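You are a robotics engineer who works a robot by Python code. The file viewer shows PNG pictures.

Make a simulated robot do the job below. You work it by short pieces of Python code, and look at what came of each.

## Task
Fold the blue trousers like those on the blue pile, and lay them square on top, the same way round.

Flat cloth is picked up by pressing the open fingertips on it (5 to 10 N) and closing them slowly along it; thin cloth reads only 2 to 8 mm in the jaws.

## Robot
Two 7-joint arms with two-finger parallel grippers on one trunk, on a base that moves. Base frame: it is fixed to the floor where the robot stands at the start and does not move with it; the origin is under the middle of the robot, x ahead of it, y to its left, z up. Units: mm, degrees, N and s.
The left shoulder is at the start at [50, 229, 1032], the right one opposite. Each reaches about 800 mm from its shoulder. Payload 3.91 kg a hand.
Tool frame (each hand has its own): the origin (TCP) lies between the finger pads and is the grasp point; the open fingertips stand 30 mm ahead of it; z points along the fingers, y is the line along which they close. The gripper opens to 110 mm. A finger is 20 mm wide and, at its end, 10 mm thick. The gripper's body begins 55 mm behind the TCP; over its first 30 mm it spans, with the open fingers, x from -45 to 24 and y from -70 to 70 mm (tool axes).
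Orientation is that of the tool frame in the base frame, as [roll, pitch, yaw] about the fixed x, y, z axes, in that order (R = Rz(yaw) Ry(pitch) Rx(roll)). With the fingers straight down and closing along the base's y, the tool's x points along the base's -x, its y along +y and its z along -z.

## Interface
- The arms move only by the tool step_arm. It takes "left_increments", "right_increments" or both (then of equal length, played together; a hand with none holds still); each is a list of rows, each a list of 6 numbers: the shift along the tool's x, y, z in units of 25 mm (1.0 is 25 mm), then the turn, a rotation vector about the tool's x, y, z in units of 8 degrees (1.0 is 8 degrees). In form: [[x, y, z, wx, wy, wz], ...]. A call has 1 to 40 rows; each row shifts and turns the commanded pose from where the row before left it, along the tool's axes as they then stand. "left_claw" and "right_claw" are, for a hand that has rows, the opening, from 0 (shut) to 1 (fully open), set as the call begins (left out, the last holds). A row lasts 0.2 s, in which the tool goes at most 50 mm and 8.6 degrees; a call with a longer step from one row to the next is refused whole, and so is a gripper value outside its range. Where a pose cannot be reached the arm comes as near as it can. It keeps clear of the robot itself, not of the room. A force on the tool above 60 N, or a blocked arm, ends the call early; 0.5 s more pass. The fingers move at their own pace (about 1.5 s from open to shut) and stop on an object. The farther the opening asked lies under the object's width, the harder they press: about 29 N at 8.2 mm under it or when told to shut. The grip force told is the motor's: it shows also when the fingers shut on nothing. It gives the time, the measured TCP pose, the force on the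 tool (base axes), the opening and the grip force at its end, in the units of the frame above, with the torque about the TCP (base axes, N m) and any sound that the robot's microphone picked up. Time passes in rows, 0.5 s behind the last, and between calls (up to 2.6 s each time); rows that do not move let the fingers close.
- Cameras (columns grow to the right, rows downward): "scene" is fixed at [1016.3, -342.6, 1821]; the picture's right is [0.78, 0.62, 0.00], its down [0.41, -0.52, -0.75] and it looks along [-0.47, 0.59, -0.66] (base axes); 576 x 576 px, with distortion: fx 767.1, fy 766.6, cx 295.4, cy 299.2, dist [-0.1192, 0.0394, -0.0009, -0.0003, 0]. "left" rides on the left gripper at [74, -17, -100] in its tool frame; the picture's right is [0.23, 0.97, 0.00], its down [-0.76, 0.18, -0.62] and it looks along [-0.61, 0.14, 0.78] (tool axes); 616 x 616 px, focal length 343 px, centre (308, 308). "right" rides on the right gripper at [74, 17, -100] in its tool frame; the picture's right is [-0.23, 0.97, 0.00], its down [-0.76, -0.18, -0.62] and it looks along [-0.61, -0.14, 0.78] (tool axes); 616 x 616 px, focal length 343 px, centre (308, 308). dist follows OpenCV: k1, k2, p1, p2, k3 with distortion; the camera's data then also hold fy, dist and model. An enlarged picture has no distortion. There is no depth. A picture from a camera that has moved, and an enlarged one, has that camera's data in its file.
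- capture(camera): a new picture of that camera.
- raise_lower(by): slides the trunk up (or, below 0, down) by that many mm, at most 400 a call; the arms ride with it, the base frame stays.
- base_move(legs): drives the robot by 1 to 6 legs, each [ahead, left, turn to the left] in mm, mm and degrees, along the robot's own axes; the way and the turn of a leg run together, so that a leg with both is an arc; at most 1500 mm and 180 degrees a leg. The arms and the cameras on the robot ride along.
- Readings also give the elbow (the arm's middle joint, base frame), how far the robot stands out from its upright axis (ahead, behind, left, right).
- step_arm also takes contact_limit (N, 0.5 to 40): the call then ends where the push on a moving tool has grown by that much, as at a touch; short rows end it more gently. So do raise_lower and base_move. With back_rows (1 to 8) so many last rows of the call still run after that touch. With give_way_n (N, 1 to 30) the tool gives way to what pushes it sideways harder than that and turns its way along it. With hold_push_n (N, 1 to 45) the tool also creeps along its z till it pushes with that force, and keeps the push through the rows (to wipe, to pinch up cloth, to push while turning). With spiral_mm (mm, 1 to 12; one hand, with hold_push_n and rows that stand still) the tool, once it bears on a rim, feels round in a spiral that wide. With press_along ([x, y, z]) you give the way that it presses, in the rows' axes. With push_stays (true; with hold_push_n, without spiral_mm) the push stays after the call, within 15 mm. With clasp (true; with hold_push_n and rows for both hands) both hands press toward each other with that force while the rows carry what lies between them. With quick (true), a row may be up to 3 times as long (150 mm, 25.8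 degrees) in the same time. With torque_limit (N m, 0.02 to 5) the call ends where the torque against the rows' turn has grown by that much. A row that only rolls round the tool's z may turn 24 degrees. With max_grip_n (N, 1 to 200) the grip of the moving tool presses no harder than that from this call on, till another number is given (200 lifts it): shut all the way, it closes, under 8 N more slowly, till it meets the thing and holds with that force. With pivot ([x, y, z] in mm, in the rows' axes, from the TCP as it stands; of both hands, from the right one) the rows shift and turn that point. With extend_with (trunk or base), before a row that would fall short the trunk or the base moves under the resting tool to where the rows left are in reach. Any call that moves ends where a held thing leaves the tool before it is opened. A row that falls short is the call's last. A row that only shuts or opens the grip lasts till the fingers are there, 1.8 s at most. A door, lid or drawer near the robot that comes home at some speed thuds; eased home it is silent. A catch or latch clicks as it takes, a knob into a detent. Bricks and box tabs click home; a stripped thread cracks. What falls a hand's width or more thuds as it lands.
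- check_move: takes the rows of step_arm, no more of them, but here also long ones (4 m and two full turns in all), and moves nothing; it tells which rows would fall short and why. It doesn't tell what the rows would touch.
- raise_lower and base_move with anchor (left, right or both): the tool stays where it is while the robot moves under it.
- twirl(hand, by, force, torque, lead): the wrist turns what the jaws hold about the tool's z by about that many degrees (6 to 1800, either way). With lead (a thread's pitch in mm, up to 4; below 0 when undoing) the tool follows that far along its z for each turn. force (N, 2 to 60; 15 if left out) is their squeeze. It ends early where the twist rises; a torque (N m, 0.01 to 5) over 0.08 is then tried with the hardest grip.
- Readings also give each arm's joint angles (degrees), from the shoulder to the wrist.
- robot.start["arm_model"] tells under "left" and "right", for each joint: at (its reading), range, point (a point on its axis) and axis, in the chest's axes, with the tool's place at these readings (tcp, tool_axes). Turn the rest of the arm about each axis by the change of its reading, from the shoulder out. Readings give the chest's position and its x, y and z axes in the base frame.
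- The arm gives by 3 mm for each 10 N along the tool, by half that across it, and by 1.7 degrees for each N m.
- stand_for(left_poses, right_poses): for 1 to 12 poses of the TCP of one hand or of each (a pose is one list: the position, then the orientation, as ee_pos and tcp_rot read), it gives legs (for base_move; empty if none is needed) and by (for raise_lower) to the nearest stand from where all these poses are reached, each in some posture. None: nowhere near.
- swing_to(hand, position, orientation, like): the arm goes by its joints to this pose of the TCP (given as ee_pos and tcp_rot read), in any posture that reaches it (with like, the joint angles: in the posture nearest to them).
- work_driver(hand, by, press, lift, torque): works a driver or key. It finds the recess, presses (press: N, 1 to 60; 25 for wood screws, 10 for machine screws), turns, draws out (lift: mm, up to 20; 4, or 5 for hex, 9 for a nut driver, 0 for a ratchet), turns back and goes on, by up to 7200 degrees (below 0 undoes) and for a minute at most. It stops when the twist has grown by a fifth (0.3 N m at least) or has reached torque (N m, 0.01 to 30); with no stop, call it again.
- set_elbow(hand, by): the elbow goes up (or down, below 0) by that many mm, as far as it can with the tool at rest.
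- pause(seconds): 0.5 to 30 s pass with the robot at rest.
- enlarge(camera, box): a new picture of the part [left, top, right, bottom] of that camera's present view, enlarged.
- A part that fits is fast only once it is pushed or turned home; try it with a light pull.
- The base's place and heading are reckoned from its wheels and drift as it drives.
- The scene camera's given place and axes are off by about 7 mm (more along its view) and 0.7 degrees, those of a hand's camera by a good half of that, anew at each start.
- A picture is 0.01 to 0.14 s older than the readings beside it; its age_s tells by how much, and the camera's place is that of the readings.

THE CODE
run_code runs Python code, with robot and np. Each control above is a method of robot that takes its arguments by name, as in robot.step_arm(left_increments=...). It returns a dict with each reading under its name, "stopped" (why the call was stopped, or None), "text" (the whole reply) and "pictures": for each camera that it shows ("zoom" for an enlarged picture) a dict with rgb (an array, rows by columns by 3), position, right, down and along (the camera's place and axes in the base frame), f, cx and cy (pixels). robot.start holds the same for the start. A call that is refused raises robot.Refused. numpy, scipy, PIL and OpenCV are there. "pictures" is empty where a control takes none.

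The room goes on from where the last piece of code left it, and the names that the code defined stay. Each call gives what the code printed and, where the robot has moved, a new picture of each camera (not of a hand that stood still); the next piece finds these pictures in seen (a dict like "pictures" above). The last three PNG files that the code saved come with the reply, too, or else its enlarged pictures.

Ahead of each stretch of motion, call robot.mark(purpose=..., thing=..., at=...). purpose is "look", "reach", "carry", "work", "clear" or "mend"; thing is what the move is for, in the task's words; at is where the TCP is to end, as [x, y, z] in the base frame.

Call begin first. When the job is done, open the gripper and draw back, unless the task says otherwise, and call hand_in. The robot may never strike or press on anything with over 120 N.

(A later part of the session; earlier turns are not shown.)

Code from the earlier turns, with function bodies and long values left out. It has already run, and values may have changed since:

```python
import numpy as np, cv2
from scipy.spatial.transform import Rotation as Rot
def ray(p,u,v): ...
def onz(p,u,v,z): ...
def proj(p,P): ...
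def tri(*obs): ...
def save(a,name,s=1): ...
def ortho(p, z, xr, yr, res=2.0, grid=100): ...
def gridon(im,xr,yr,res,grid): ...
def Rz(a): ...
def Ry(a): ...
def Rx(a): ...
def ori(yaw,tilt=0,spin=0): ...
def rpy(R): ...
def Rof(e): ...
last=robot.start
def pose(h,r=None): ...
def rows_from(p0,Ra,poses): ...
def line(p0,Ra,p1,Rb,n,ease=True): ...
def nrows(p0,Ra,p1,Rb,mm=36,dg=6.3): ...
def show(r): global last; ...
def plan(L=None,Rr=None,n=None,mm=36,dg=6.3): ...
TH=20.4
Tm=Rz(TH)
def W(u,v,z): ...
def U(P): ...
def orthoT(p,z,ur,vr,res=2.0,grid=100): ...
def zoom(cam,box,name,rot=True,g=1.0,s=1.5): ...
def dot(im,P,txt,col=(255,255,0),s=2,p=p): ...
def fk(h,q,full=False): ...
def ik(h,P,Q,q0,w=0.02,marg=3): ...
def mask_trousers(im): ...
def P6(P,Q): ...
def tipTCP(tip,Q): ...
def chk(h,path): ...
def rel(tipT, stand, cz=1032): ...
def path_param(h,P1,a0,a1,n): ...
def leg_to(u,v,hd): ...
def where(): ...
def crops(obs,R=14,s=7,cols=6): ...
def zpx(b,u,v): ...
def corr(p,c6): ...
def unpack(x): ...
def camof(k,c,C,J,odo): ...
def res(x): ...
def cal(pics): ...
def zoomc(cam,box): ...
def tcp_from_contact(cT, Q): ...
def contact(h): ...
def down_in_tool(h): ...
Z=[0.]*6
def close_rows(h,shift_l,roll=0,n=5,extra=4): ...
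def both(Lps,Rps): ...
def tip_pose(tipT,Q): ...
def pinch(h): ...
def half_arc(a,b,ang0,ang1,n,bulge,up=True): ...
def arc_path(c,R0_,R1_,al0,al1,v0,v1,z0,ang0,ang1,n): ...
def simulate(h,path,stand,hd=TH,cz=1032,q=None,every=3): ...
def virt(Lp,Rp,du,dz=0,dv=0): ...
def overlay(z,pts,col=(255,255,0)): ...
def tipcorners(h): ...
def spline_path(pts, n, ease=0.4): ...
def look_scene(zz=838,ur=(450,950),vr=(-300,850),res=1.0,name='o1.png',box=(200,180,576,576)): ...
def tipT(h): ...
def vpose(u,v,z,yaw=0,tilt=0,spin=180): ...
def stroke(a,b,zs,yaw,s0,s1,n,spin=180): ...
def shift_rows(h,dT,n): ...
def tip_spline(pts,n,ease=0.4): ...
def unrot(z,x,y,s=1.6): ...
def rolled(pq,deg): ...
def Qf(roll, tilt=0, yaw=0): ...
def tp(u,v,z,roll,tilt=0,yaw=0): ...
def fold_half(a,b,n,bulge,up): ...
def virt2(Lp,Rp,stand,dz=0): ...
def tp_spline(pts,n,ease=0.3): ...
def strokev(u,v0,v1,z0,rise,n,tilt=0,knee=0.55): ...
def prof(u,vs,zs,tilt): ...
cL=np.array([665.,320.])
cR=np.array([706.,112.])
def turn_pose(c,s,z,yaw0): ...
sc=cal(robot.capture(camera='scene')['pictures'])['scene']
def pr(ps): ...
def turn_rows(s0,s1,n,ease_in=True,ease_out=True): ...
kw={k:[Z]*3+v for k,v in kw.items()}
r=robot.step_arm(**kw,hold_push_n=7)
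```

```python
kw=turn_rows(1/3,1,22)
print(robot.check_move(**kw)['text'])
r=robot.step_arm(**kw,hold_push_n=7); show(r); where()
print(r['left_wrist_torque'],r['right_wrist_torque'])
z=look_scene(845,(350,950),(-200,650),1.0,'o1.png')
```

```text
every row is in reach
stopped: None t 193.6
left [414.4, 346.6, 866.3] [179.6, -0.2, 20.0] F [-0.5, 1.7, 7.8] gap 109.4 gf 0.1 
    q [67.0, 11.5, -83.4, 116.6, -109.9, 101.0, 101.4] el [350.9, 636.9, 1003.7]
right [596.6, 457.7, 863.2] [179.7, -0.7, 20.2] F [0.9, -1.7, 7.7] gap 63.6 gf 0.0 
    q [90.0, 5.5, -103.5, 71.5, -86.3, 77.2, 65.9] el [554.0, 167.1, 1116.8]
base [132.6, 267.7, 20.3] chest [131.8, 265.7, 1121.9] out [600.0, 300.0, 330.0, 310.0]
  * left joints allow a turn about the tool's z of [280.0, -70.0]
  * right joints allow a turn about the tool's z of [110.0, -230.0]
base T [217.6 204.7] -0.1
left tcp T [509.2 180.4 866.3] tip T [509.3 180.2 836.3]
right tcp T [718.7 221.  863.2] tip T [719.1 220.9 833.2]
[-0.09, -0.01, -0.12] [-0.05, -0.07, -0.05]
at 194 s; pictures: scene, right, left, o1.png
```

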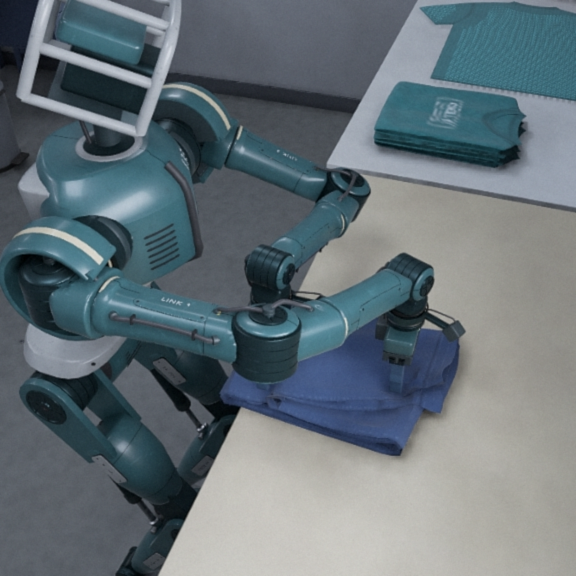

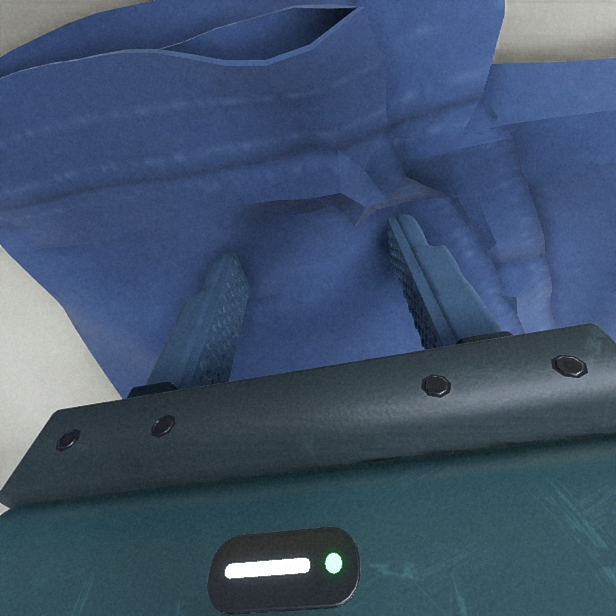

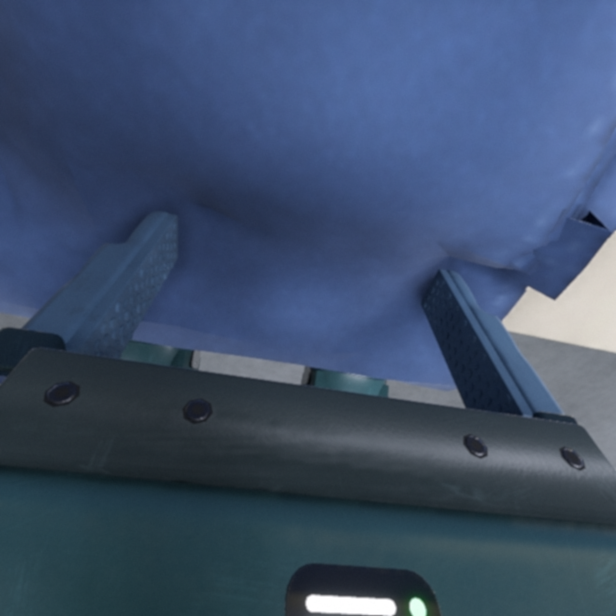

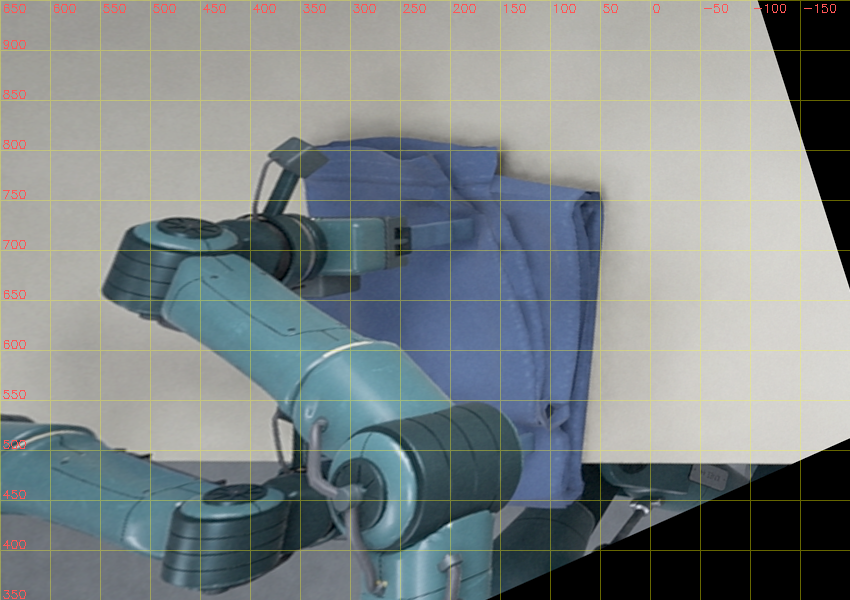

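```python
z=zoomc('scene',[205,355,325,475]); save(255*(z['rgb']/255)**0.6,'z1.png',1.5)
z2=zoomc('scene',[200,290,480,570]); save(255*(z2['rgb']/255)**0.6,'z2.png',1.5)
```

```text
at 194 s; pictures: z1.png, z2.png
```

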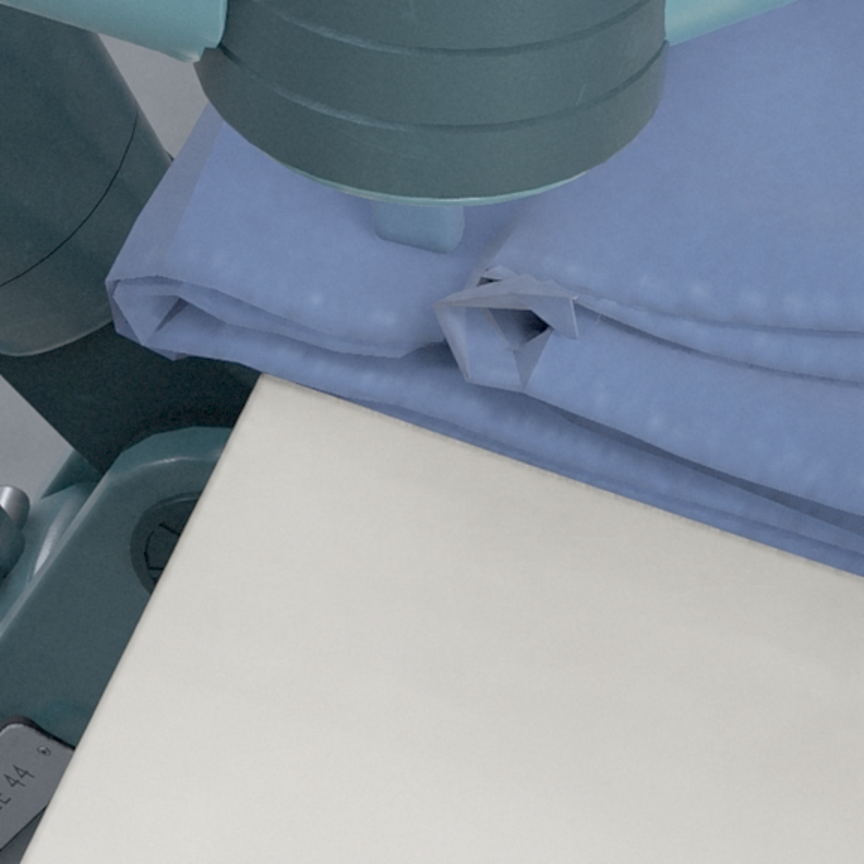

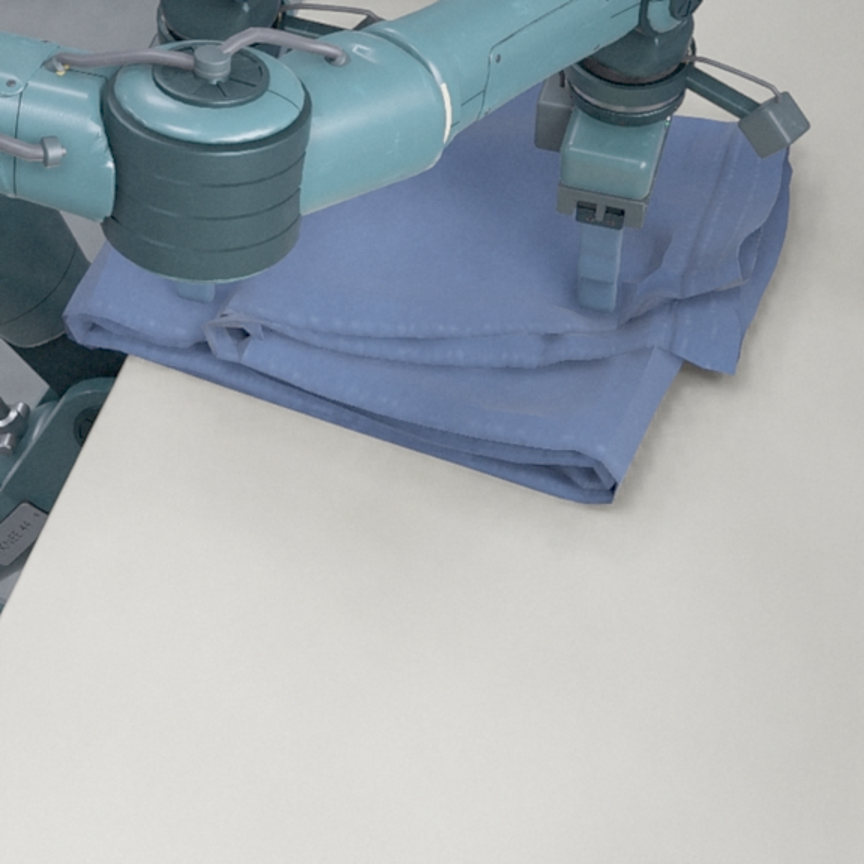

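```python
am=robot.start['arm_model']
import json
print(json.dumps(am['left'])[:2000])
# table edge from zoom z (display scale 1.5)
for px in [(262,374),(170,563),(22,860)]:
    print(U(onz(z,px[0]/1.5,px[1]/1.5,828.5)) if onz.__code__.co_argcount==4 else U(onz(z,(px[0]/1.5,px[1]/1.5),828.5)))
```

```text
{"at": [21.2, 122.72, -4.94, 104.56, 124.63, -98.56, 9.38], "range": [[-66.0, 170.0], [-23.0, 147.0], [-147.0, 147.0], [2.0, 144.0], [-164.0, 164.0], [-115.0, 115.0], [-172.0, 172.0]], "point": [[50.0, 164.6, 0.0], [50.0, 229.0, 0.0], [31.8, 307.2, 46.9], [8.5, 490.7, 162.1], [103.0, 491.3, 188.3], [301.6, 457.3, 220.3], [302.0, 457.3, 165.3]], "axis": [[0.0, -1.0, 0.0], [0.9323, 0.0, 0.3616], [0.1954, -0.8413, -0.5039], [0.2228, 0.5385, -0.8126], [-0.9735, 0.1665, -0.1566], [-0.1685, -0.9857, -0.0001], [-0.0077, 0.0013, 1.0]], "slides": [false, false, false, false, false, false, false], "tcp": [303.0, 457.1, 30.3], "tool_axes": [[-1.0, 0.0056, -0.0077], [0.0056, 1.0, -0.0012], [0.0077, -0.0013, -1.0]]}
[482.6  80.6 828.5]
[482.6  22.5 828.5]
[481.8 -61.9 828.5]
at 194 s; pictures: none, as the robot has not moved
```

```python
def hq(h,pitch=0,toe=10,roll=0):
    sg=1 if h=='left' else -1
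    zt=Rz(-sg*toe)@np.array([np.cos(np.radians(pitch)),0,-np.sin(np.radians(pitch))])
    xt=Rz(-sg*toe)@np.array([0,sg,0.]); yt=np.cross(zt,xt)
    Q=np.stack([xt,yt,zt],1)
    Q=Rot.from_rotvec(zt*np.radians(roll)).as_matrix()@Q
    return Tm@Q
def hp(h,u,v,z,pitch=0,toe=10,roll=0):
    Q=hq(h,pitch,toe,roll); return (W(u,v,z)-30*Q[:,2],Q)
np.set_printoptions(precision=1,suppress=True,linewidth=160)
for cz in (1122,1032):
  for h,vv in (('left',242),('right',100)):
    sg=1 if h=='left' else -1
    p0=vpose(232,260,920) if h=='left' else vpose(406,100,920)
    path=[p0]+line(*p0,*hp(h,385,vv,835),12)+line(*hp(h,385,vv,835),*hp(h,476,vv,838),3)
    print('cz',cz)
    q=simulate(h,path,(-60,171),cz=cz,every=3)
    path=line(*hp(h,476,vv,838),*hp(h,560,vv,1190,20),9)
    q=simulate(h,path,(-60,171),cz=cz,q=q,every=4)
    path=line(*hp(h,720,vv,1190,20),*hp(h,895,vv,1169,25),4)+line(*hp(h,895,vv,1169,25),*hp(h,611,vv,885,15),8)
    q=simulate(h,path,(100,171),cz=cz,q=q,every=4)
```

```text
cz 1122
left 0 [ 73.4  31.5 -70.  133.  -93.  107.6  98.5] 0.0 0.0 el [ 254.6  546.1 1050.2] wr [ 232.  260. 1140.]
left 3 [  64.9   41.3  -69.4  140.7 -114.5   93.7  104.7] 0.0 0.0 el [ 215.   590.7 1024.5] wr [ 211.2  301.2 1105.8]
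left 6 [  53.4   50.4  -79.7  141.  -156.    68.1  124.8] 15.4 2.2 el [162.8 626.3 997.9] wr [ 196.   328.2 1018.4]
left 9 [ -29.4  -20.   -10.1  132.2 -159.6   40.1   34.8] 0.0 0.0 el [-135.1  290.7  859.5] wr [160.1 315.5 911.1]
left 12 [ -26.8  -12.8  -15.1  115.7 -145.9    3.    38. ] 0.0 0.0 el [-128.6  326.5  844.5] wr [168.3 280.2 835. ]
left 15 [  -9.7  -17.7   -7.8  103.5 -146.9    8.8   38.5] 0.0 0.0 el [-40.3 303.1 828.4] wr [259.3 280.2 838. ]
left 0 [  -8.3  -20.    -7.2  107.5 -161.    15.2   50.7] 0.4 0.4 el [-32.5 291.7 831.8] wr [265.8 281.4 868.1]
left 4 [  18.2  -20.     0.4  117.9 -161.    57.7   60.5] 15.9 16.3 el [100.2 294.2 851.6] wr [ 324.9  338.1 1046.5]
left 8 [ 100.8   32.   -76.9  102.8 -138.6   72.3  154.8] 0.0 0.0 el [ 257.4  548.  1177.7] wr [ 356.4  277.9 1265.3]
left 0 [ 100.1   29.3  -77.5   94.1 -137.7   67.7  150.7] 0.0 0.0 el [ 424.8  534.5 1175.6] wr [ 553.3  277.7 1264.7]
left 4 [  96.1   15.6  -77.7   59.4 -133.    51.5  134. ] 0.0 0.0 el [ 451.6  464.7 1158.4] wr [ 673.5  276.9 1235.2]
left 8 [  81.9   35.6  -89.   109.5 -161.    64.7  169. ] 5.5 6.0 el [ 411.1  564.2 1085.3] wr [ 513.3  281.5 1076. ]
left 11 [  72.    39.8  -90.6  122.4 -161.    71.   169. ] 21.6 21.4 el [ 388.5  583.2 1044.3] wr [ 443.4  288.3 1023.4]
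cz 1122
right 0 [100.   24.7 -99.8  94.  -81.3  83.9  68.1] 0.0 0.0 el [ 276.1 -169.6 1169.1] wr [ 405.9  100.  1140. ]
right 3 [ 95.7  36.4 -99.7 111.3 -98.8  65.9  90. ] 0.0 0.0 el [ 250.4 -225.9 1144.5] wr [ 349.7   55.1 1105.7]
right 6 [  74.8   47.3  -95.5  128.3 -150.6   56.1  130.9] 0.0 0.0 el [ 206.5 -272.4 1061.3] wr [ 263.9   19.9 1020.8]
right 9 [ -21.3  -20.    -8.3  127.1 -161.    41.8   37.6] 0.5 0.5 el [-97.   50.8 844.3] wr [195.5  28.6 909.8]
right 12 [ -26.8  -12.6  -15.2  115.7 -148.2    2.9   40.3] 0.0 0.0 el [-128.5   15.   844.2] wr [168.3  61.9 835. ]
right 15 [  -9.7  -17.3   -8.1  103.5 -149.     8.5   40.9] 0.0 0.0 el [-40.1  37.  827.7] wr [259.3  61.9 838. ]
right 0 [  -8.4  -20.    -7.2  107.5 -161.    15.2   50.7] 0.4 0.4 el [-32.5  50.4 831.7] wr [265.7  60.7 868.1]
right 4 [  18.2  -20.     0.4  118.  -161.    57.7   60.5] 15.9 16.3 el [100.3  47.9 851.5] wr [ 324.9    4.  1046.5]
right 8 [ 100.8   32.   -76.9  102.8 -138.6   72.3  154.8] 0.0 0.0 el [ 257.5 -205.9 1177.7] wr [ 356.4   64.1 1265.2]
right 0 [ 100.1   29.3  -77.5   94.1 -137.7   67.6  150.8] 0.0 0.0 el [ 424.9 -192.5 1175.6] wr [ 553.3   64.4 1264.6]
right 4 [  96.1   15.6  -77.7   59.5 -133.    51.4  134. ] 0.0 0.0 el [ 451.7 -122.7 1158.4] wr [ 673.5   65.2 1235.1]
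right 8 [  81.9   35.6  -89.   109.5 -161.    64.7  169. ] 5.5 6.0 el [ 411.2 -222.1 1085.3] wr [ 513.2   60.5 1075.9]
right 11 [  72.    39.8  -90.6  122.4 -161.    70.9  169. ] 21.6 21.5 el [ 388.6 -241.1 1044.2] wr [ 443.4   53.7 1023.3]
cz 1032
left 0 [ 86.3  28.9 -62.4 128.8 -75.7 112.  101.9] 0.0 0.0 el [ 269.9  534.5 1023.2] wr [ 232.  260. 1140.]
left 3 [ 79.   38.3 -60.6 138.6 -94.9  99.9 108.5] 0.0 0.0 el [241.3 578.4 993.2] wr [ 211.2  301.2 1105.8]
left 6 [  80.5   48.5  -79.1  141.  -124.7   73.6  126.4] 24.5 7.2 el [207.6 619.2 999.4] wr [ 218.2  321.1 1036.8]
left 9 [ -21.6  -20.   -10.8  141.  -161.    53.    40.9] 12.7 6.0 el [-98.5 290.5 755.1] wr [169.3 329.8 886.1]
left 12 [ -27.3  -20.   -15.8  130.1 -161.    18.8   47.3] 2.8 2.3 el [-125.5  288.9  765.9] wr [168.8 287.5 827.6]
left 15 [  -7.2  -20.    -8.2  116.2 -161.    22.9   51.7] 4.1 3.8 el [-26.8 291.3 741.5] wr [261.4 293.  827.2]
left 0 [  -3.9  -20.    -7.2  118.4 -161.    29.    53. ] 7.0 6.4 el [ -9.8 291.6 740.9] wr [269.6 301.9 851.6]
left 4 [  91.2   37.   -81.6  118.3 -160.5   73.9  168.5] 0.0 0.0 el [ 249.4  570.6 1040.4] wr [ 311.9  279.4 1081.8]
left 8 [ 108.8   27.6  -71.3   92.4 -129.3   75.6  145.3] 0.0 0.0 el [ 256.3  526.8 1129.4] wr [ 356.4  277.9 1265.3]
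left 0 [ 107.9   24.6  -72.    83.6 -129.    71.4  140.9] 0.0 0.0 el [ 423.9  511.6 1127. ] wr [ 553.3  277.7 1264.7]
left 4 [ 103.7    9.6  -71.1   47.2 -126.3   56.3  121.9] 0.0 0.0 el [ 448.4  433.2 1111.5] wr [ 673.5  276.9 1235.2]
left 8 [  82.2   34.7  -77.   111.9 -159.2   71.4  161.9] 0.0 0.0 el [ 414.1  560.4 1000.5] wr [ 503.8  278.2 1052.9]
left 11 [  76.9   40.3  -84.8  129.4 -161.    78.9  169. ] 13.8 12.8 el [393.1 585.4 977.2] wr [421.9 286.5 993.2]
cz 1032
right 0 [107.5  24.1 -94.   90.5 -74.   93.1  66.3] 0.0 0.0 el [ 268.1 -166.3 1118.3] wr [ 405.9  100.  1140. ]
right 3 [104.2  36.4 -93.1 109.6 -87.3  74.3  87. ] 0.0 0.0 el [ 243.7 -225.9 1095. ] wr [ 349.7   55.1 1105.7]
right 6 [  89.6   48.2  -92.1  131.9 -132.3   60.6  128.2] 0.0 0.0 el [ 211.4 -275.9 1029.8] wr [ 263.9   19.9 1020.8]
right 9 [ -13.3  -20.    -7.8  137.5 -161.    58.2   43.3] 7.6 6.2 el [-57.5  50.6 744.8] wr [199.3   7.5 895.1]
right 12 [ -27.3  -20.   -15.8  130.1 -161.    18.8   47.3] 2.8 2.3 el [-125.5   53.2  765.8] wr [168.7  54.6 827.7]
right 15 [  -7.2  -20.    -8.3  116.2 -161.    22.8   51.7] 4.1 3.8 el [-26.7  50.8 741.4] wr [261.4  49.1 827.3]
right 0 [  -3.9  -20.    -7.3  118.4 -161.    29.    53. ] 7.0 6.4 el [ -9.7  50.4 740.8] wr [269.6  40.2 851.7]
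right 4 [  91.2   37.   -81.6  118.3 -160.6   73.8  168.6] 0.0 0.0 el [ 249.6 -228.5 1040.4] wr [ 311.8   62.7 1081.7]
right 8 [ 108.8   27.6  -71.3   92.4 -129.4   75.6  145.4] 0.0 0.0 el [ 256.4 -184.8 1129.4] wr [ 356.4   64.2 1265.2]
right 0 [ 107.9   24.6  -72.    83.6 -129.    71.4  140.9] 0.0 0.0 el [ 424.  -169.5 1127. ] wr [ 553.3   64.4 1264.6]
right 4 [ 103.7    9.6  -71.2   47.3 -126.3   56.3  122. ] 0.0 0.0 el [ 448.5  -91.2 1111.5] wr [ 673.5   65.2 1235.1]
right 8 [  82.2   34.7  -77.1  111.9 -159.2   71.4  161.9] 0.0 0.0 el [ 414.2 -218.4 1000.5] wr [ 503.7   63.8 1052.7]
right 11 [  76.9   40.3  -84.8  129.4 -161.    78.9  169. ] 13.8 12.8 el [ 393.3 -243.3  977.2] wr [421.9  55.5 993.2]
at 194 s; pictures: none, as the robot has not moved
```

```python
for cz in (1122,1070):
  for h,vv in (('left',242),):
    print('cz',cz)
    for q0 in ([20,20,-45,120,10,-50,0],[50,40,-80,125,0,-70,0]):
        path=[hp(h,385,vv,835)]+line(*hp(h,385,vv,835),*hp(h,476,vv,838),3)
        q=simulate(h,path,(-60,171),cz=cz,q=q0,every=3)
        path=line(*hp(h,476,vv,838),*hp(h,560,vv,1190,20),9)
        q=simulate(h,path,(-60,171),cz=cz,q=q,every=4)
        path=line(*hp(h,720,vv,1190,20),*hp(h,895,vv,1169,25),4)+line(*hp(h,895,vv,1169,25),*hp(h,611,vv,885,15),8)
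        q=simulate(h,path,(100,171),cz=cz,q=q,every=4)
        print()
```

```text
cz 1122
left 0 [ 10.4  33.1 -65.6 115.7 -67.8 -57.6   1.1] 0.0 0.0 el [ 46.9 554.2 858.4] wr [168.3 280.1 835. ]
left 3 [ 20.9  28.6 -61.6 103.4 -59.6 -49.6   2.1] 0.0 0.0 el [ 98.9 533.2 863.4] wr [259.3 280.1 838. ]
left 0 [ 23.7  29.6 -61.1 107.5 -51.1 -51.3  -4.7] 0.0 0.0 el [110.7 537.8 871.1] wr [265.6 280.1 869.1]
left 4 [ 50.7  28.4 -53.8 118.5  -2.3 -71.9 -33.6] 0.0 0.0 el [214.3 533.1 953.3] wr [ 311.8  279.3 1081.7]
left 8 [ 76.   19.2 -44.2 102.8  24.7 -86.9 -47.7] 0.0 0.0 el [ 282.   488.7 1064.2] wr [ 356.4  277.8 1265.3]
left 0 [ 77.2  17.4 -44.6  94.1  25.2 -81.6 -50.6] 0.0 0.0 el [ 445.7  479.4 1069.5] wr [ 553.3  277.5 1264.6]
left 4 [ 81.7   8.  -45.6  59.4  27.  -61.5 -61.9] 0.0 0.0 el [ 457.7  428.8 1091.2] wr [ 673.5  276.7 1235.2]
left 8 [ 46.4  25.1 -51.  110.5   0.7 -68.3 -38.6] 0.0 0.0 el [366.8 517.6 933.2] wr [ 503.7  278.1 1052.8]
left 11 [ 25.2  30.9 -58.1 121.6 -25.5 -64.1 -25.7] 0.0 0.0 el [276.5 544.6 878. ] wr [401.7 278.8 941.9]

left 0 [ 39.5  36.5 -98.6 115.7 -57.3 -79.6  13.3] 0.0 0.0 el [153.6 568.5 918.8] wr [168.3 280.1 835. ]
left 3 [ 46.6  33.5 -93.9 103.4 -49.8 -68.7  17.6] 0.0 0.0 el [184.9 554.5 936. ] wr [259.3 280.2 838. ]
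left 0 [ 49.4  34.8 -92.4 107.5 -43.8 -68.4  13.2] 0.0 0.0 el [191.5 560.5 948.5] wr [265.6 280.1 869.1]
left 4 [ 73.5  36.8 -79.6 118.5   2.8 -71.8 -10.8] 0.0 0.0 el [ 240.4  569.8 1051.7] wr [ 311.8  279.3 1081.7]
left 8 [ 94.   30.2 -68.2 102.8  37.9 -76.3 -30.3] 0.0 0.0 el [ 266.1  539.8 1148.7] wr [ 356.4  277.8 1265.2]
left 0 [ 93.8  27.6 -68.9  94.1  38.6 -71.5 -34.1] 0.0 0.0 el [ 432.3  526.9 1148. ] wr [ 553.3  277.6 1264.6]
left 4 [ 92.1  14.5 -69.6  59.4  42.2 -54.3 -49.7] 0.0 0.0 el [ 454.3  459.5 1140.4] wr [ 673.5  276.7 1235.2]
left 8 [ 66.3  34.  -75.1 110.5   5.8 -67.2 -17. ] 0.0 0.0 el [ 397.3  557.3 1019. ] wr [ 503.7  278.1 1052.8]
left 11 [ 49.2  37.7 -84.3 121.6 -21.9 -72.9  -4.5] 0.0 0.0 el [345.9 574.  955.2] wr [401.7 278.8 941.9]

cz 1070
left 0 [  9.4  32.5 -60.3 124.7 -59.8 -57.4 -11.1] 0.0 0.0 el [ 43.8 552.1 804.6] wr [168.3 280.1 835. ]
left 3 [ 20.7  28.5 -56.2 111.8 -49.9 -50.3 -10.7] 0.0 0.0 el [ 99.4 533.4 811.7] wr [259.3 280.1 838. ]
left 0 [ 24.3  29.  -55.8 115.  -41.6 -53.3 -16.7] 0.0 0.0 el [115.1 535.8 820.2] wr [265.6 280.1 869.1]
left 4 [ 53.9  24.1 -47.  119.    3.3 -77.6 -41.3] 0.0 0.0 el [231.5 513.2 910.8] wr [ 311.8  279.3 1081.7]
left 8 [ 80.8  13.9 -38.2  97.4  25.1 -91.3 -53.8] 0.0 0.0 el [ 292.5  462.4 1036.7] wr [ 356.4  277.8 1265.3]
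left 0 [ 81.9  12.4 -38.6  88.7  25.2 -85.9 -56.6] 0.0 0.0 el [ 454.6  454.3 1042.4] wr [ 553.3  277.5 1264.6]
left 4 [ 87.    3.9 -39.4  53.5  26.3 -64.7 -67.5] 0.0 0.0 el [ 460.5  408.7 1069. ] wr [ 673.5  276.7 1235.2]
left 8 [ 49.7  21.6 -45.1 111.9   5.3 -74.7 -45.4] 0.0 0.0 el [382.9 500.8 890.9] wr [ 503.7  278.1 1052.8]
left 11 [ 27.9  28.6 -53.1 127.2 -18.2 -70.4 -34.1] 0.0 0.0 el [291.3 534.3 828.2] wr [401.7 278.8 941.9]

left 0 [ 41.5  38.5 -94.5 124.7 -52.1 -80.4   5.3] 0.0 0.0 el [157.5 577.5 877.9] wr [168.3 280.1 835. ]
left 3 [ 48.7  36.  -89.3 111.8 -43.5 -69.1   9.5] 0.0 0.0 el [187.4 566.1 897. ] wr [259.3 280.1 838. ]
left 0 [ 51.8  36.8 -87.6 115.  -36.9 -69.3   5.3] 0.0 0.0 el [195.1 569.6 909.8] wr [265.6 280.1 869.1]
left 4 [ 76.9  35.7 -73.2 119.   10.8 -74.7 -17.1] 0.0 0.0 el [ 247.2  565.5 1016. ] wr [ 311.8  279.3 1081.7]
left 8 [ 97.2  26.8 -62.5  97.4  41.6 -79.9 -36.5] 0.0 0.0 el [ 271.3  523.9 1114.9] wr [ 356.4  277.8 1265.2]
left 0 [ 97.   24.2 -63.2  88.7  41.8 -75.2 -40.4] 0.0 0.0 el [ 436.8  510.6 1114.5] wr [ 553.3  277.6 1264.6]
left 4 [ 96.   11.  -63.9  53.5  44.1 -57.9 -56.5] 0.0 0.0 el [ 455.1  441.8 1110.8] wr [ 673.5  276.7 1235.2]
left 8 [ 69.8  33.1 -69.7 111.9  12.9 -71.2 -22.8] 0.0 0.0 el [405.6 553.7 983.3] wr [ 503.7  278.1 1052.8]
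left 11 [ 52.9  38.  -79.4 127.2 -13.9 -77.  -10.5] 0.0 0.0 el [356.7 575.2 918.1] wr [401.7 278.8 941.9]
at 194 s; pictures: none, as the robot has not moved
```

```python
print(U(onz(z,108/1.5,285/1.5,846)),U(onz(z,115/1.5,328/1.5,832)))
def inc_rows(h,ds):
    P,Q=pose(h); return [[float(x) for x in Q.T@W(*d)/25]+[0,0,0] for d in ds]
dl=[(-3,0,0),(-5,0,0),(-5,0,0),(-5,0,6),(-5,0,14),(-5,0,18),(-5,0,18),(-2,0,10)]
dr=[(-3,0,0),(-5,0,0),(-5,0,0),(-5,0,0),(-5,0,0),(-5,0,0),(-5,0,0),(-2,0,0)]
robot.mark(purpose='work',thing='folded blue trousers (slide the fold out over the table edge)',at=[float(x) for x in pose('right')[0]+W(-35,0,0)])
kw=dict(left_increments=inc_rows('left',dl),right_increments=inc_rows('right',dr))
print(robot.check_move(**kw)['text'])
r=robot.step_arm(**kw); show(r); where()
z=zoomc('scene',[190,340,330,480]); save(255*(z['rgb']/255)**0.6,'z1.png',1.5)
```

```text
[444.7  81.5 846. ] [445.8  80.5 832. ]
every row is in reach
stopped: None t 195.5
left [382.5, 334.1, 930.2] [179.8, -0.1, 20.3] F [0.6, -0.3, 0.0] gap 110.0 gf 0.1 
    q [81.6, 9.1, -84.2, 123.0, -94.8, 98.1, 113.0] el [376.0, 631.8, 1078.9]
right [564.1, 445.8, 863.5] [179.8, -0.8, 20.3] F [1.9, 1.4, 6.5] gap 63.6 gf 0.1 
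    q [91.0, 8.2, -104.0, 81.6, -87.7, 76.3, 73.2] el [558.0, 152.9, 1123.0]
base [132.6, 267.7, 20.3] chest [132.2, 265.8, 1121.9] out [570.0, 300.0, 320.0, 320.0]
  * left joints allow a turn about the tool's z of [280.0, -60.0]
  * right joints allow a turn about the tool's z of [100.0, -240.0]
base T [217.6 204.7] -0.1
left tcp T [475.  179.8 930.2] tip T [475.  179.7 900.2]
right tcp T [684.1 221.2 863.5] tip T [684.5 221.1 833.5]
at 196 s; pictures: scene, right, left, z1.png
```

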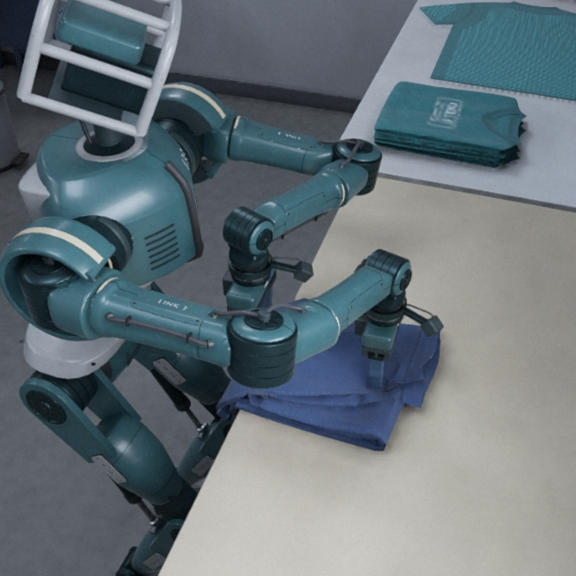

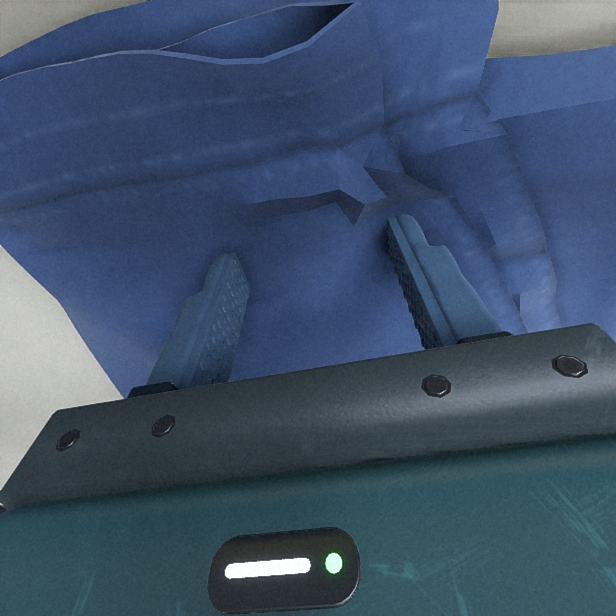

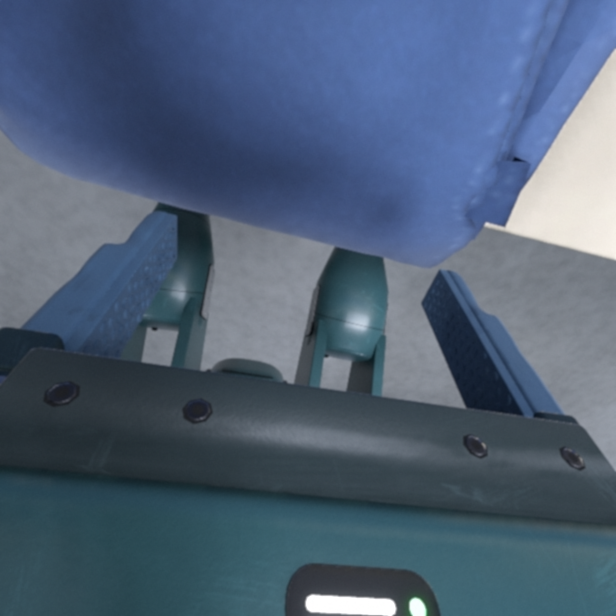

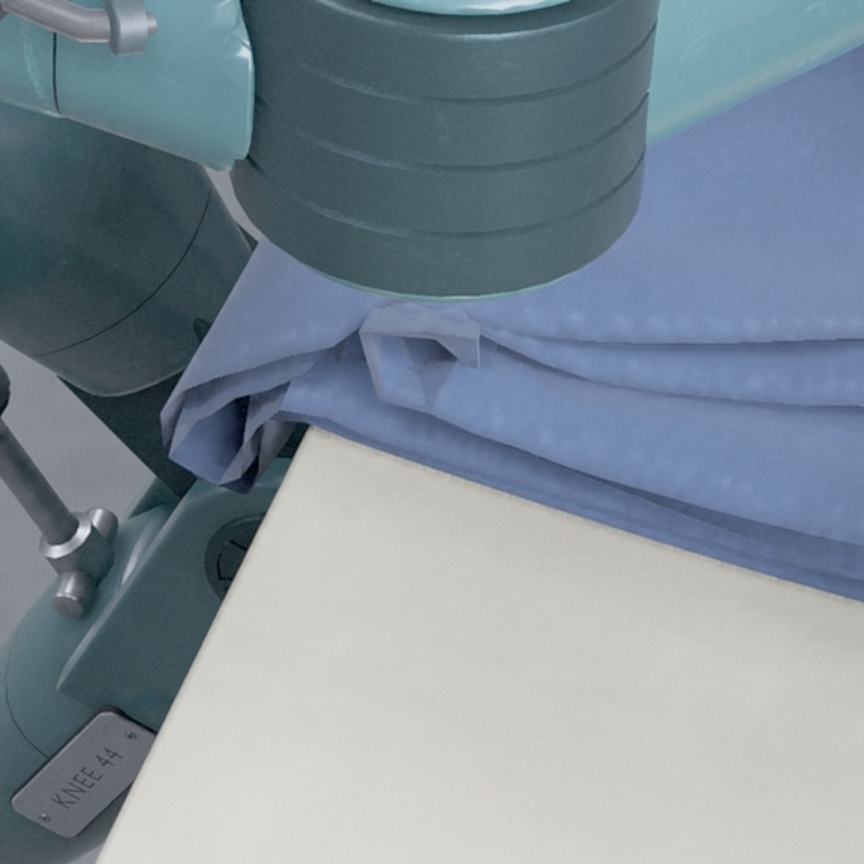

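```python
def onv(p,x,y,v):
    o,d=ray(p,x,y); o=U(o); d=Tm.T@d; return o+d*(v-o[1])/d[1]
def onu(p,x,y,u):
    o,d=ray(p,x,y); o=U(o); d=Tm.T@d; return o+d*(u-o[0])/d[0]
for px in [(308,425),(162,420),(170,458),(247,492),(262,420),(190,388),(330,348),(365,320),(380,400),(480,325)]:
    print(px,onv(z,px[0]/1.5,px[1]/1.5,78),onv(z,px[0]/1.5,px[1]/1.5,88))
print(U(onz(z,308/1.5,425/1.5,828.5)))
z2=look_scene(840,(350,950),(-200,650),1.0,'o1.png')
```

```text
(308, 425) [480.7  78.  825.3] [476.   88.  812.2]
(162, 420) [436.3  78.  811.4] [431.  88. 798.]
(170, 458) [437.4  78.  795.3] [432.1  88.  781.7]
(247, 492) [460.1  78.  788.8] [455.1  88.  775.1]
(262, 420) [466.9  78.  822.5] [462.1  88.  809.3]
(190, 388) [446.1  78.  828.5] [441.   88.  815.4]
(330, 348) [489.2  78.  860.4] [484.6  88.  847.7]
(365, 320) [500.   78.  875.6] [495.6  88.  863. ]
(380, 400) [502.6  78.  843.8] [498.3  88.  830.8]
(480, 325) [532.8  78.  884.9] [528.8  88.  872.5]
[481.8  75.6 828.5]
at 196 s; pictures: o1.png
```

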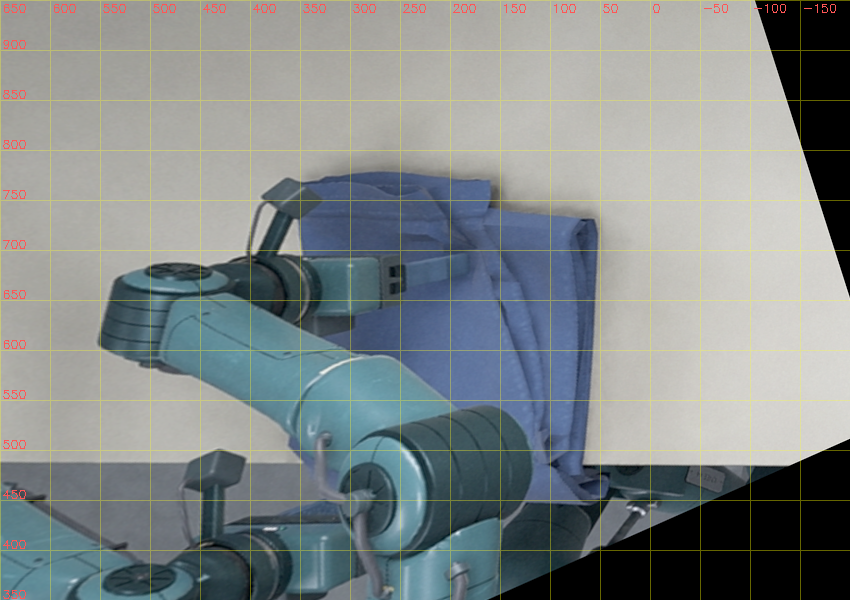

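```python
def lp(h,u,v,z,pitch,g,toe=10):
    # pose from the tip corner of the lower pad; pitch>0 is down
    Q=hq(h,pitch,toe); up=Q[:,1]*np.sign(Q[2,1])
    return (W(u,v,z)+up*g/2-30*Q[:,2],Q)
BU=-90; BV=171
def qsol(h,P,Q,q0,stand=(BU,BV),cz=1122):
    c=W(stand[0],stand[1],cz); Rb=Rz(TH); return ik(h,Rb.T@(P-c),Rb.T@Q,q0)
def swing_sim(h,q0,q1,stand=(BU,BV),cz=1122,n=8):
    c=W(stand[0],stand[1],cz); Rb=Rz(TH)
    for t in np.linspace(0,1,n+1):
        P,Q,pts=fk(h,np.array(q0)*(1-t)+np.array(q1)*t,True)
        print(h,round(t,2),'tip',U(Rb@(P+30*Q[:,2])+c),'cam',U(Rb@(P+Q@np.array([74,0,-100.]))+c),'wr',U(Rb@pts[5]+c),'el',U(Rb@pts[3]+c))
for h,st,vv in (('left',(580,345,930),260),('right',(610,60,930),82)):
    d=np.array([BU-217.6,BV-204.7,0]); s=np.array(st)+d
    q0,e1,e2=qsol(h,*vpose(*s),last[h+'_joint angles']); 
    q1,e3,e4=qsol(h,*lp(h,400,vv,755,-25,76),[15,28,-70,100,-65,-70,10])
    print(q0,e1,q1,e3); swing_sim(h,q0,q1)
```

```text
[ 83.2  43.2 -76.7 123.1 -89.5  99.9  79.4] 0.004844028690641598 [ 24.6  27.  -84.5  79.9 -97.1 -77.8  42.4] 0.00572460512004303
left 0.0 tip [272.4 311.3 930. ] cam [ 346.4  311.3 1060. ] wr [ 272.4  311.3 1150. ] el [ 198.1  598.  1098.2]
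left 0.12 tip [288.5 228.1 896.9] cam [ 367.4  274.5 1015.2] wr [ 296.8  307.1 1102. ] el [ 199.7  589.4 1066.1]
left 0.25 tip [313.5 159.7 881.4] cam [387.  248.1 977.1] wr [ 312.8  303.6 1047.8] el [ 196.7  580.6 1033.3]
left 0.38 tip [347.3 114.9 874.7] cam [403.7 236.4 941.3] wr [319.1 300.8 989. ] el [ 188.7  571.5 1000.5]
left 0.5 tip [384.4  98.5 868.3] cam [413.2 240.9 903.9] wr [314.8 298.7 927.5] el [176.  562.2 968.6]
left 0.62 tip [415.7 110.7 856.6] cam [409.8 260.  863.1] wr [299.4 297.3 865.4] el [158.5 552.7 938.2]
left 0.75 tip [431.  147.3 837.9] cam [388.2 289.5 819.5] wr [272.8 296.6 804.8] el [136.5 543.  910.1]
left 0.88 tip [422.1 201.  814.1] cam [345.3 323.5 775.6] wr [235.4 296.6 747.8] el [110.3 533.2 885. ]
left 1.0 tip [384.2 262.8 789.4] cam [281.  356.1 734.5] wr [187.8 297.4 696.4] el [ 80.5 523.1 863.5]
[ 103.5   42.7 -100.2  116.8  -81.6   84.7   72.9] 0.005448193181800308 [ 24.6  27.  -84.5  79.9 -97.2 -77.8  42.4] 0.005721563125576893
right 0.0 tip [302.4  26.3 930. ] cam [ 376.4   26.3 1060. ] wr [ 302.3   26.3 1150. ] el [ 195.5 -253.6 1174.9]
right 0.12 tip [325.4 106.  894.4] cam [ 397.5   61.9 1017.8] wr [ 322.1   30.7 1101.1] el [ 207.6 -245.2 1134.9]
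right 0.25 tip [350.6 172.7 876.3] cam [414.7  87.6 981.4] wr [ 334.1   34.6 1046.8] el [ 212.5 -236.6 1092.3]
right 0.38 tip [379.  218.  869.2] cam [426.8  99.5 947. ] wr [336.9  37.9 988.5] el [ 209.6 -227.7 1048.4]
right 0.5 tip [407.6 236.6 865.1] cam [430.8  96.1 911. ] wr [329.6  40.6 927.6] el [ 198.7 -218.7 1004.9]
right 0.62 tip [430.3 227.5 857.1] cam [422.1  78.8 870.8] wr [311.3  42.7 865.8] el [ 179.9 -209.5  963.2]
right 0.75 tip [438.9 193.6 841.3] cam [396.1  51.1 826.3] wr [281.6  44.  805.3] el [ 153.4 -200.2  924.8]
right 0.88 tip [425.4 141.3 817.6] cam [349.5  18.2 779.6] wr [240.4  44.7 748.1] el [ 120.  -190.7  891.1]
right 1.0 tip [384.2  79.2 789.4] cam [281.  -14.1 734.5] wr [187.8  44.7 696.5] el [  80.5 -181.1  863.4]
at 196 s; pictures: none, as the robot has not moved
```

```python
BU=-125
QS={}
for h,st,vv in (('left',(560,385,925),BV+175),('right',(600,25,925),BV-175)):
    d=np.array([BU-217.6,BV-204.7,0]); s=np.array(st)+d
    q0,e1,e2=qsol(h,*vpose(*s),last[h+'_joint angles'],stand=(BU,BV)); 
    q1,e3,e4=qsol(h,*lp(h,335,vv,765,-15,76,14),[15,28,-70,100,-65,-70,10],stand=(BU,BV))
    QS[h]=q1
    print(q0,e1,q1,e3); swing_sim(h,q0,q1,stand=(BU,BV))
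for h,vv in (('left',242),):
    path=line(*lp(h,335,BV+175,765,-15,76,14),*lp(h,415,vv+8,750,-28,76),4)+[lp(h,470,vv,778,-28,76),lp(h,472,vv,815,-28,76),lp(h,482,vv,842,0,76),hp(h,520,vv,1190,20)]
    simulate(h,path,(BU,BV),cz=1122,q=QS[h],every=1)
```

```text
[ 82.3  52.6 -76.4 129.3 -88.9  98.7  76.2] 0.0063376832619925876 [ 19.8  48.3 -80.1  99.6 -93.8 -67.   44.3] 0.00406144533949543
left 0.0 tip [217.4 351.3 925. ] cam [ 291.4  351.3 1055. ] wr [ 217.4  351.3 1145. ] el [ 127.4  634.5 1099.2]
left 0.12 tip [228.8 280.8 893.4] cam [ 306.7  324.8 1013.4] wr [ 235.5  354.6 1100.6] el [ 124.5  632.6 1071.2]
left 0.25 tip [247.8 223.2 878.2] cam [320.6 307.6 978. ] wr [ 246.1  358.8 1051.5] el [ 117.7  630.6 1043.6]
left 0.38 tip [275.3 186.3 871.9] cam [332.3 303.5 945.4] wr [248.3 363.8 999.1] el [ 107.1  628.6 1016.8]
left 0.5 tip [307.3 174.7 866.8] cam [338.4 313.8 912. ] wr [241.5 369.5 945. ] el [ 92.7 626.6 991.6]
left 0.62 tip [336.4 189.2 857.6] cam [334.1 337.6 876.4] wr [225.1 376.  890.7] el [ 74.8 624.6 968.4]
left 0.75 tip [354.  227.1 842.2] cam [315.  371.5 838.8] wr [199.  383.2 838.1] el [ 53.7 622.5 947.6]
left 0.88 tip [352.1 282.7 822.3] cam [277.7 410.9 801.7] wr [163.6 391.1 788.8] el [ 29.6 620.5 929.8]
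left 1.0 tip [325.5 348.4 801.7] cam [221.5 450.6 768.1] wr [119.3 399.8 744.7] el [  3.1 618.4 915.4]
[ 103.5   49.9 -101.   120.7  -82.9   85.1   69.7] 0.006205076478738136 [ 19.8  48.3 -80.1  99.6 -93.8 -67.   44.3] 0.004060711719796548
right 0.0 tip [257.4  -8.7 925. ] cam [ 331.4   -8.7 1055. ] wr [ 257.3   -8.7 1145. ] el [ 134.9 -282.3 1168.4]
right 0.12 tip [271.7  59.2 888.9] cam [ 344.4   17.1 1012.7] wr [ 269.4  -11.8 1097.1] el [ 140.7 -281.5 1130.5]
right 0.25 tip [288.6 115.2 869.8] cam [353.9  33.4 976.6] wr [ 274.1  -15.8 1046. ] el [ 139.6 -280.7 1091.9]
right 0.38 tip [309.6 151.8 861.5] cam [359.5  37.  943.6] wr [270.7 -20.6 992.7] el [ 131.6 -279.9 1054.1]
right 0.5 tip [333.  164.1 857.1] cam [358.6  26.8 910.5] wr [258.7 -26.3 938.5] el [ 117.  -279.1 1018.2]
right 0.62 tip [353.3 151.  850.5] cam [347.8   3.7 875.6] wr [237.5 -32.8 885. ] el [  96.1 -278.4  985.3]
right 0.75 tip [363.3 114.5 838.4] cam [323.  -29.5 838.6] wr [207.  -40.2 833.8] el [  69.6 -277.7  956.6]
right 0.88 tip [355.9  59.6 821.1] cam [281.3 -68.6 801.7] wr [167.4 -48.5 786.5] el [  38.2 -277.   933. ]
right 1.0 tip [325.5  -6.4 801.7] cam [ 221.5 -108.6  768.1] wr [119.2 -57.7 744.8] el [   3.1 -276.4  915.3]
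left 0 [ 21.1  42.7 -79.8  94.2 -95.2 -68.2  44.4] 0.0 0.0 el [ 14.9 595.7 898.2] wr [136.1 376.9 731.4]
left 1 [ 23.1  34.4 -79.6  85.  -97.5 -70.4  45.6] 0.0 0.0 el [ 32.9 558.8 877.8] wr [161.5 343.4 712. ]
left 2 [  25.3   25.7  -79.7   74.1 -100.   -73.2   48.1] 0.0 0.0 el [ 51.3 516.7 863.4] wr [187.7 309.8 693. ]
left 3 [  27.    19.3  -79.9   65.1 -101.7  -75.5   50.7] 0.0 0.0 el [ 64.  484.  857.2] wr [206.1 286.8 680.2]
left 4 [ 33.   16.4 -78.   60.7 -99.3 -70.1  52.2] 0.0 0.0 el [ 93.5 468.7 870.2] wr [261.1 278.8 708.2]
left 5 [ 33.8  20.3 -76.1  70.7 -96.4 -66.6  45.8] 0.0 0.0 el [ 94.5 489.6 877.6] wr [263.1 278.8 745.2]
left 6 [ 46.3  30.8 -79.1  96.9 -43.8 -55.6   9.6] 0.0 0.0 el [127.4 541.8 933.8] wr [265.3 280.1 879.9]
left 7 [ 85.4  24.6 -57.1  97.   32.1 -77.7 -40.1] 0.0 0.0 el [ 213.8  513.8 1109.8] wr [ 316.4  277.8 1265.2]
at 196 s; pictures: none, as the robot has not moved
```

```python
BU=-105
print('stool',U(onz(sc,8,165,0)),'dark thing',U(onz(sc,20,50,0)))
l=tipT('left'); rr=tipT('right')
Lp=tip_spline([(l[0],l[1],l[2],0,0,180),(500,270,918,0,0,180),(545,385,925,0,0,180)],9,0.4)
Rp=tip_spline([(rr[0],rr[1],rr[2],0,0,180),(683,219,875,0,0,180),(660,170,912,0,0,180),(585,25,925,0,0,180)],9,0.4)
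kw=both(Lp,Rp); print(robot.check_move(**kw)['text'])
for (P,Q),(P2,Q2) in zip(Lp,Rp): print(np.round(U(P+30*Q[:,2])),np.round(U(P2+30*Q2[:,2])),round(np.linalg.norm(P-P2)))
```

```text
stool [-1327.4  1708.8     0. ] dark thing [-2001.2  2813.5     0. ]
every row is in reach
[479. 196. 904.] [684. 220. 857.] 212
[485. 218. 909.] [682. 217. 881.] 199
[492. 243. 914.] [671. 193. 903.] 186
[500. 270. 918.] [656. 162. 914.] 190
[509. 297. 920.] [641. 132. 918.] 211
[519. 323. 923.] [626. 102. 922.] 246
[529. 348. 924.] [610.  72. 924.] 287
[538. 369. 925.] [596.  46. 925.] 328
[545. 385. 925.] [585.  25. 925.] 362
at 196 s; pictures: scene
```

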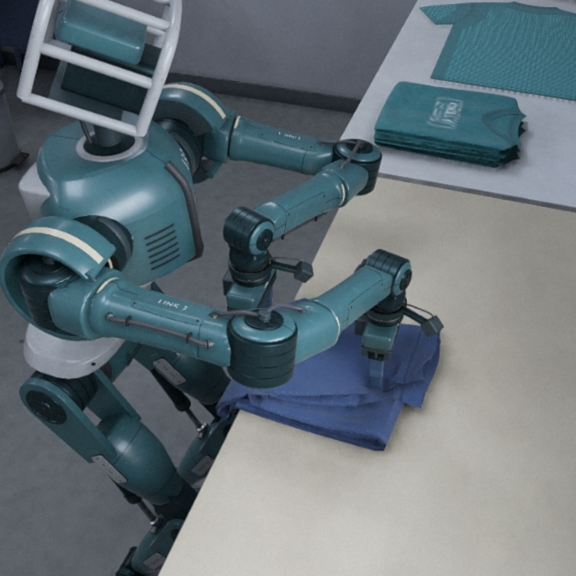

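```python
Rp=tip_spline([(rr[0],rr[1],rr[2],0,0,180),(684,219,875,0,0,180),(678,160,912,0,0,180),(595,25,925,0,0,180)],9,0.4)
kw=both(Lp,Rp)
robot.mark(purpose='clear',thing='folded blue trousers',at=[float(x) for x in Rp[-1][0]])
r=robot.step_arm(**kw,left_claw=0.72); show(r)
zA=look_scene(845,(350,950),(-200,650),1.0,'o1.png')
picA={c:cal(robot.capture(camera=c)['pictures'])[c] for c in ('left','right')}
robot.mark(purpose='reach',thing='fold of the blue trousers',at=[float(x) for x in lp('left',335,BV+175,765,-15,76,14)[0]])
r=robot.base_move(legs=[leg_to(BU,BV,TH)]); show(r); where()
zB=look_scene(845,(350,950),(-200,650),1.0,'o2.png',box=(150,220,500,570))
```

```text
stopped: None t 198.1
left [376.1, 551.0, 954.8] [179.9, 0.1, 20.6] F [0.1, -0.2, -0.1] gap 79.0 gf 0.1 
    q [84.5, 54.4, -79.4, 132.5, -88.1, 96.6, 78.2] el [200.0, 792.0, 1108.8]
right [549.4, 230.2, 951.9] [-179.7, 0.3, 20.8] F [0.0, -0.1, 0.0] gap 63.7 gf 0.0 
    q [101.9, 50.2, -100.2, 121.4, -83.6, 85.0, 69.8] el [534.0, -69.9, 1165.1]
base [132.6, 267.7, 20.3] chest [132.6, 266.1, 1124.2] out [480.0, 300.0, 530.0, 520.0]
  * left joints allow a turn about the tool's z of [250.0, -90.0]
  * right joints allow a turn about the tool's z of [100.0, -240.0]
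stopped: None t 200.1
left [76.5, 402.1, 955.4] [-179.9, -0.1, 20.9] F [0.1, -0.5, -0.1] gap 79.0 gf 0.1 
    q [84.6, 54.3, -79.4, 132.6, -88.2, 96.7, 78.4] el [-100.0, 643.0, 1109.0]
right [251.2, 83.0, 952.0] [-179.8, 0.3, 21.0] F [-0.3, -0.2, 0.3] gap 63.7 gf 0.0 
    q [101.9, 50.0, -100.3, 121.3, -83.6, 85.1, 69.8] el [237.8, -215.8, 1165.1]
base [-167.1, 117.6, 20.7] chest [-166.3, 116.8, 1124.3] out [480.0, 300.0, 530.0, 520.0]
base T [-115.6  168.5] 0.3
left tcp T [211.9 350.2 955.4] tip T [211.9 350.3 925.4]
right tcp T [264.4  -9.8 952. ] tip T [264.2  -9.7 922. ]
at 200 s; pictures: scene, right, left, o1.png, o2.png
```

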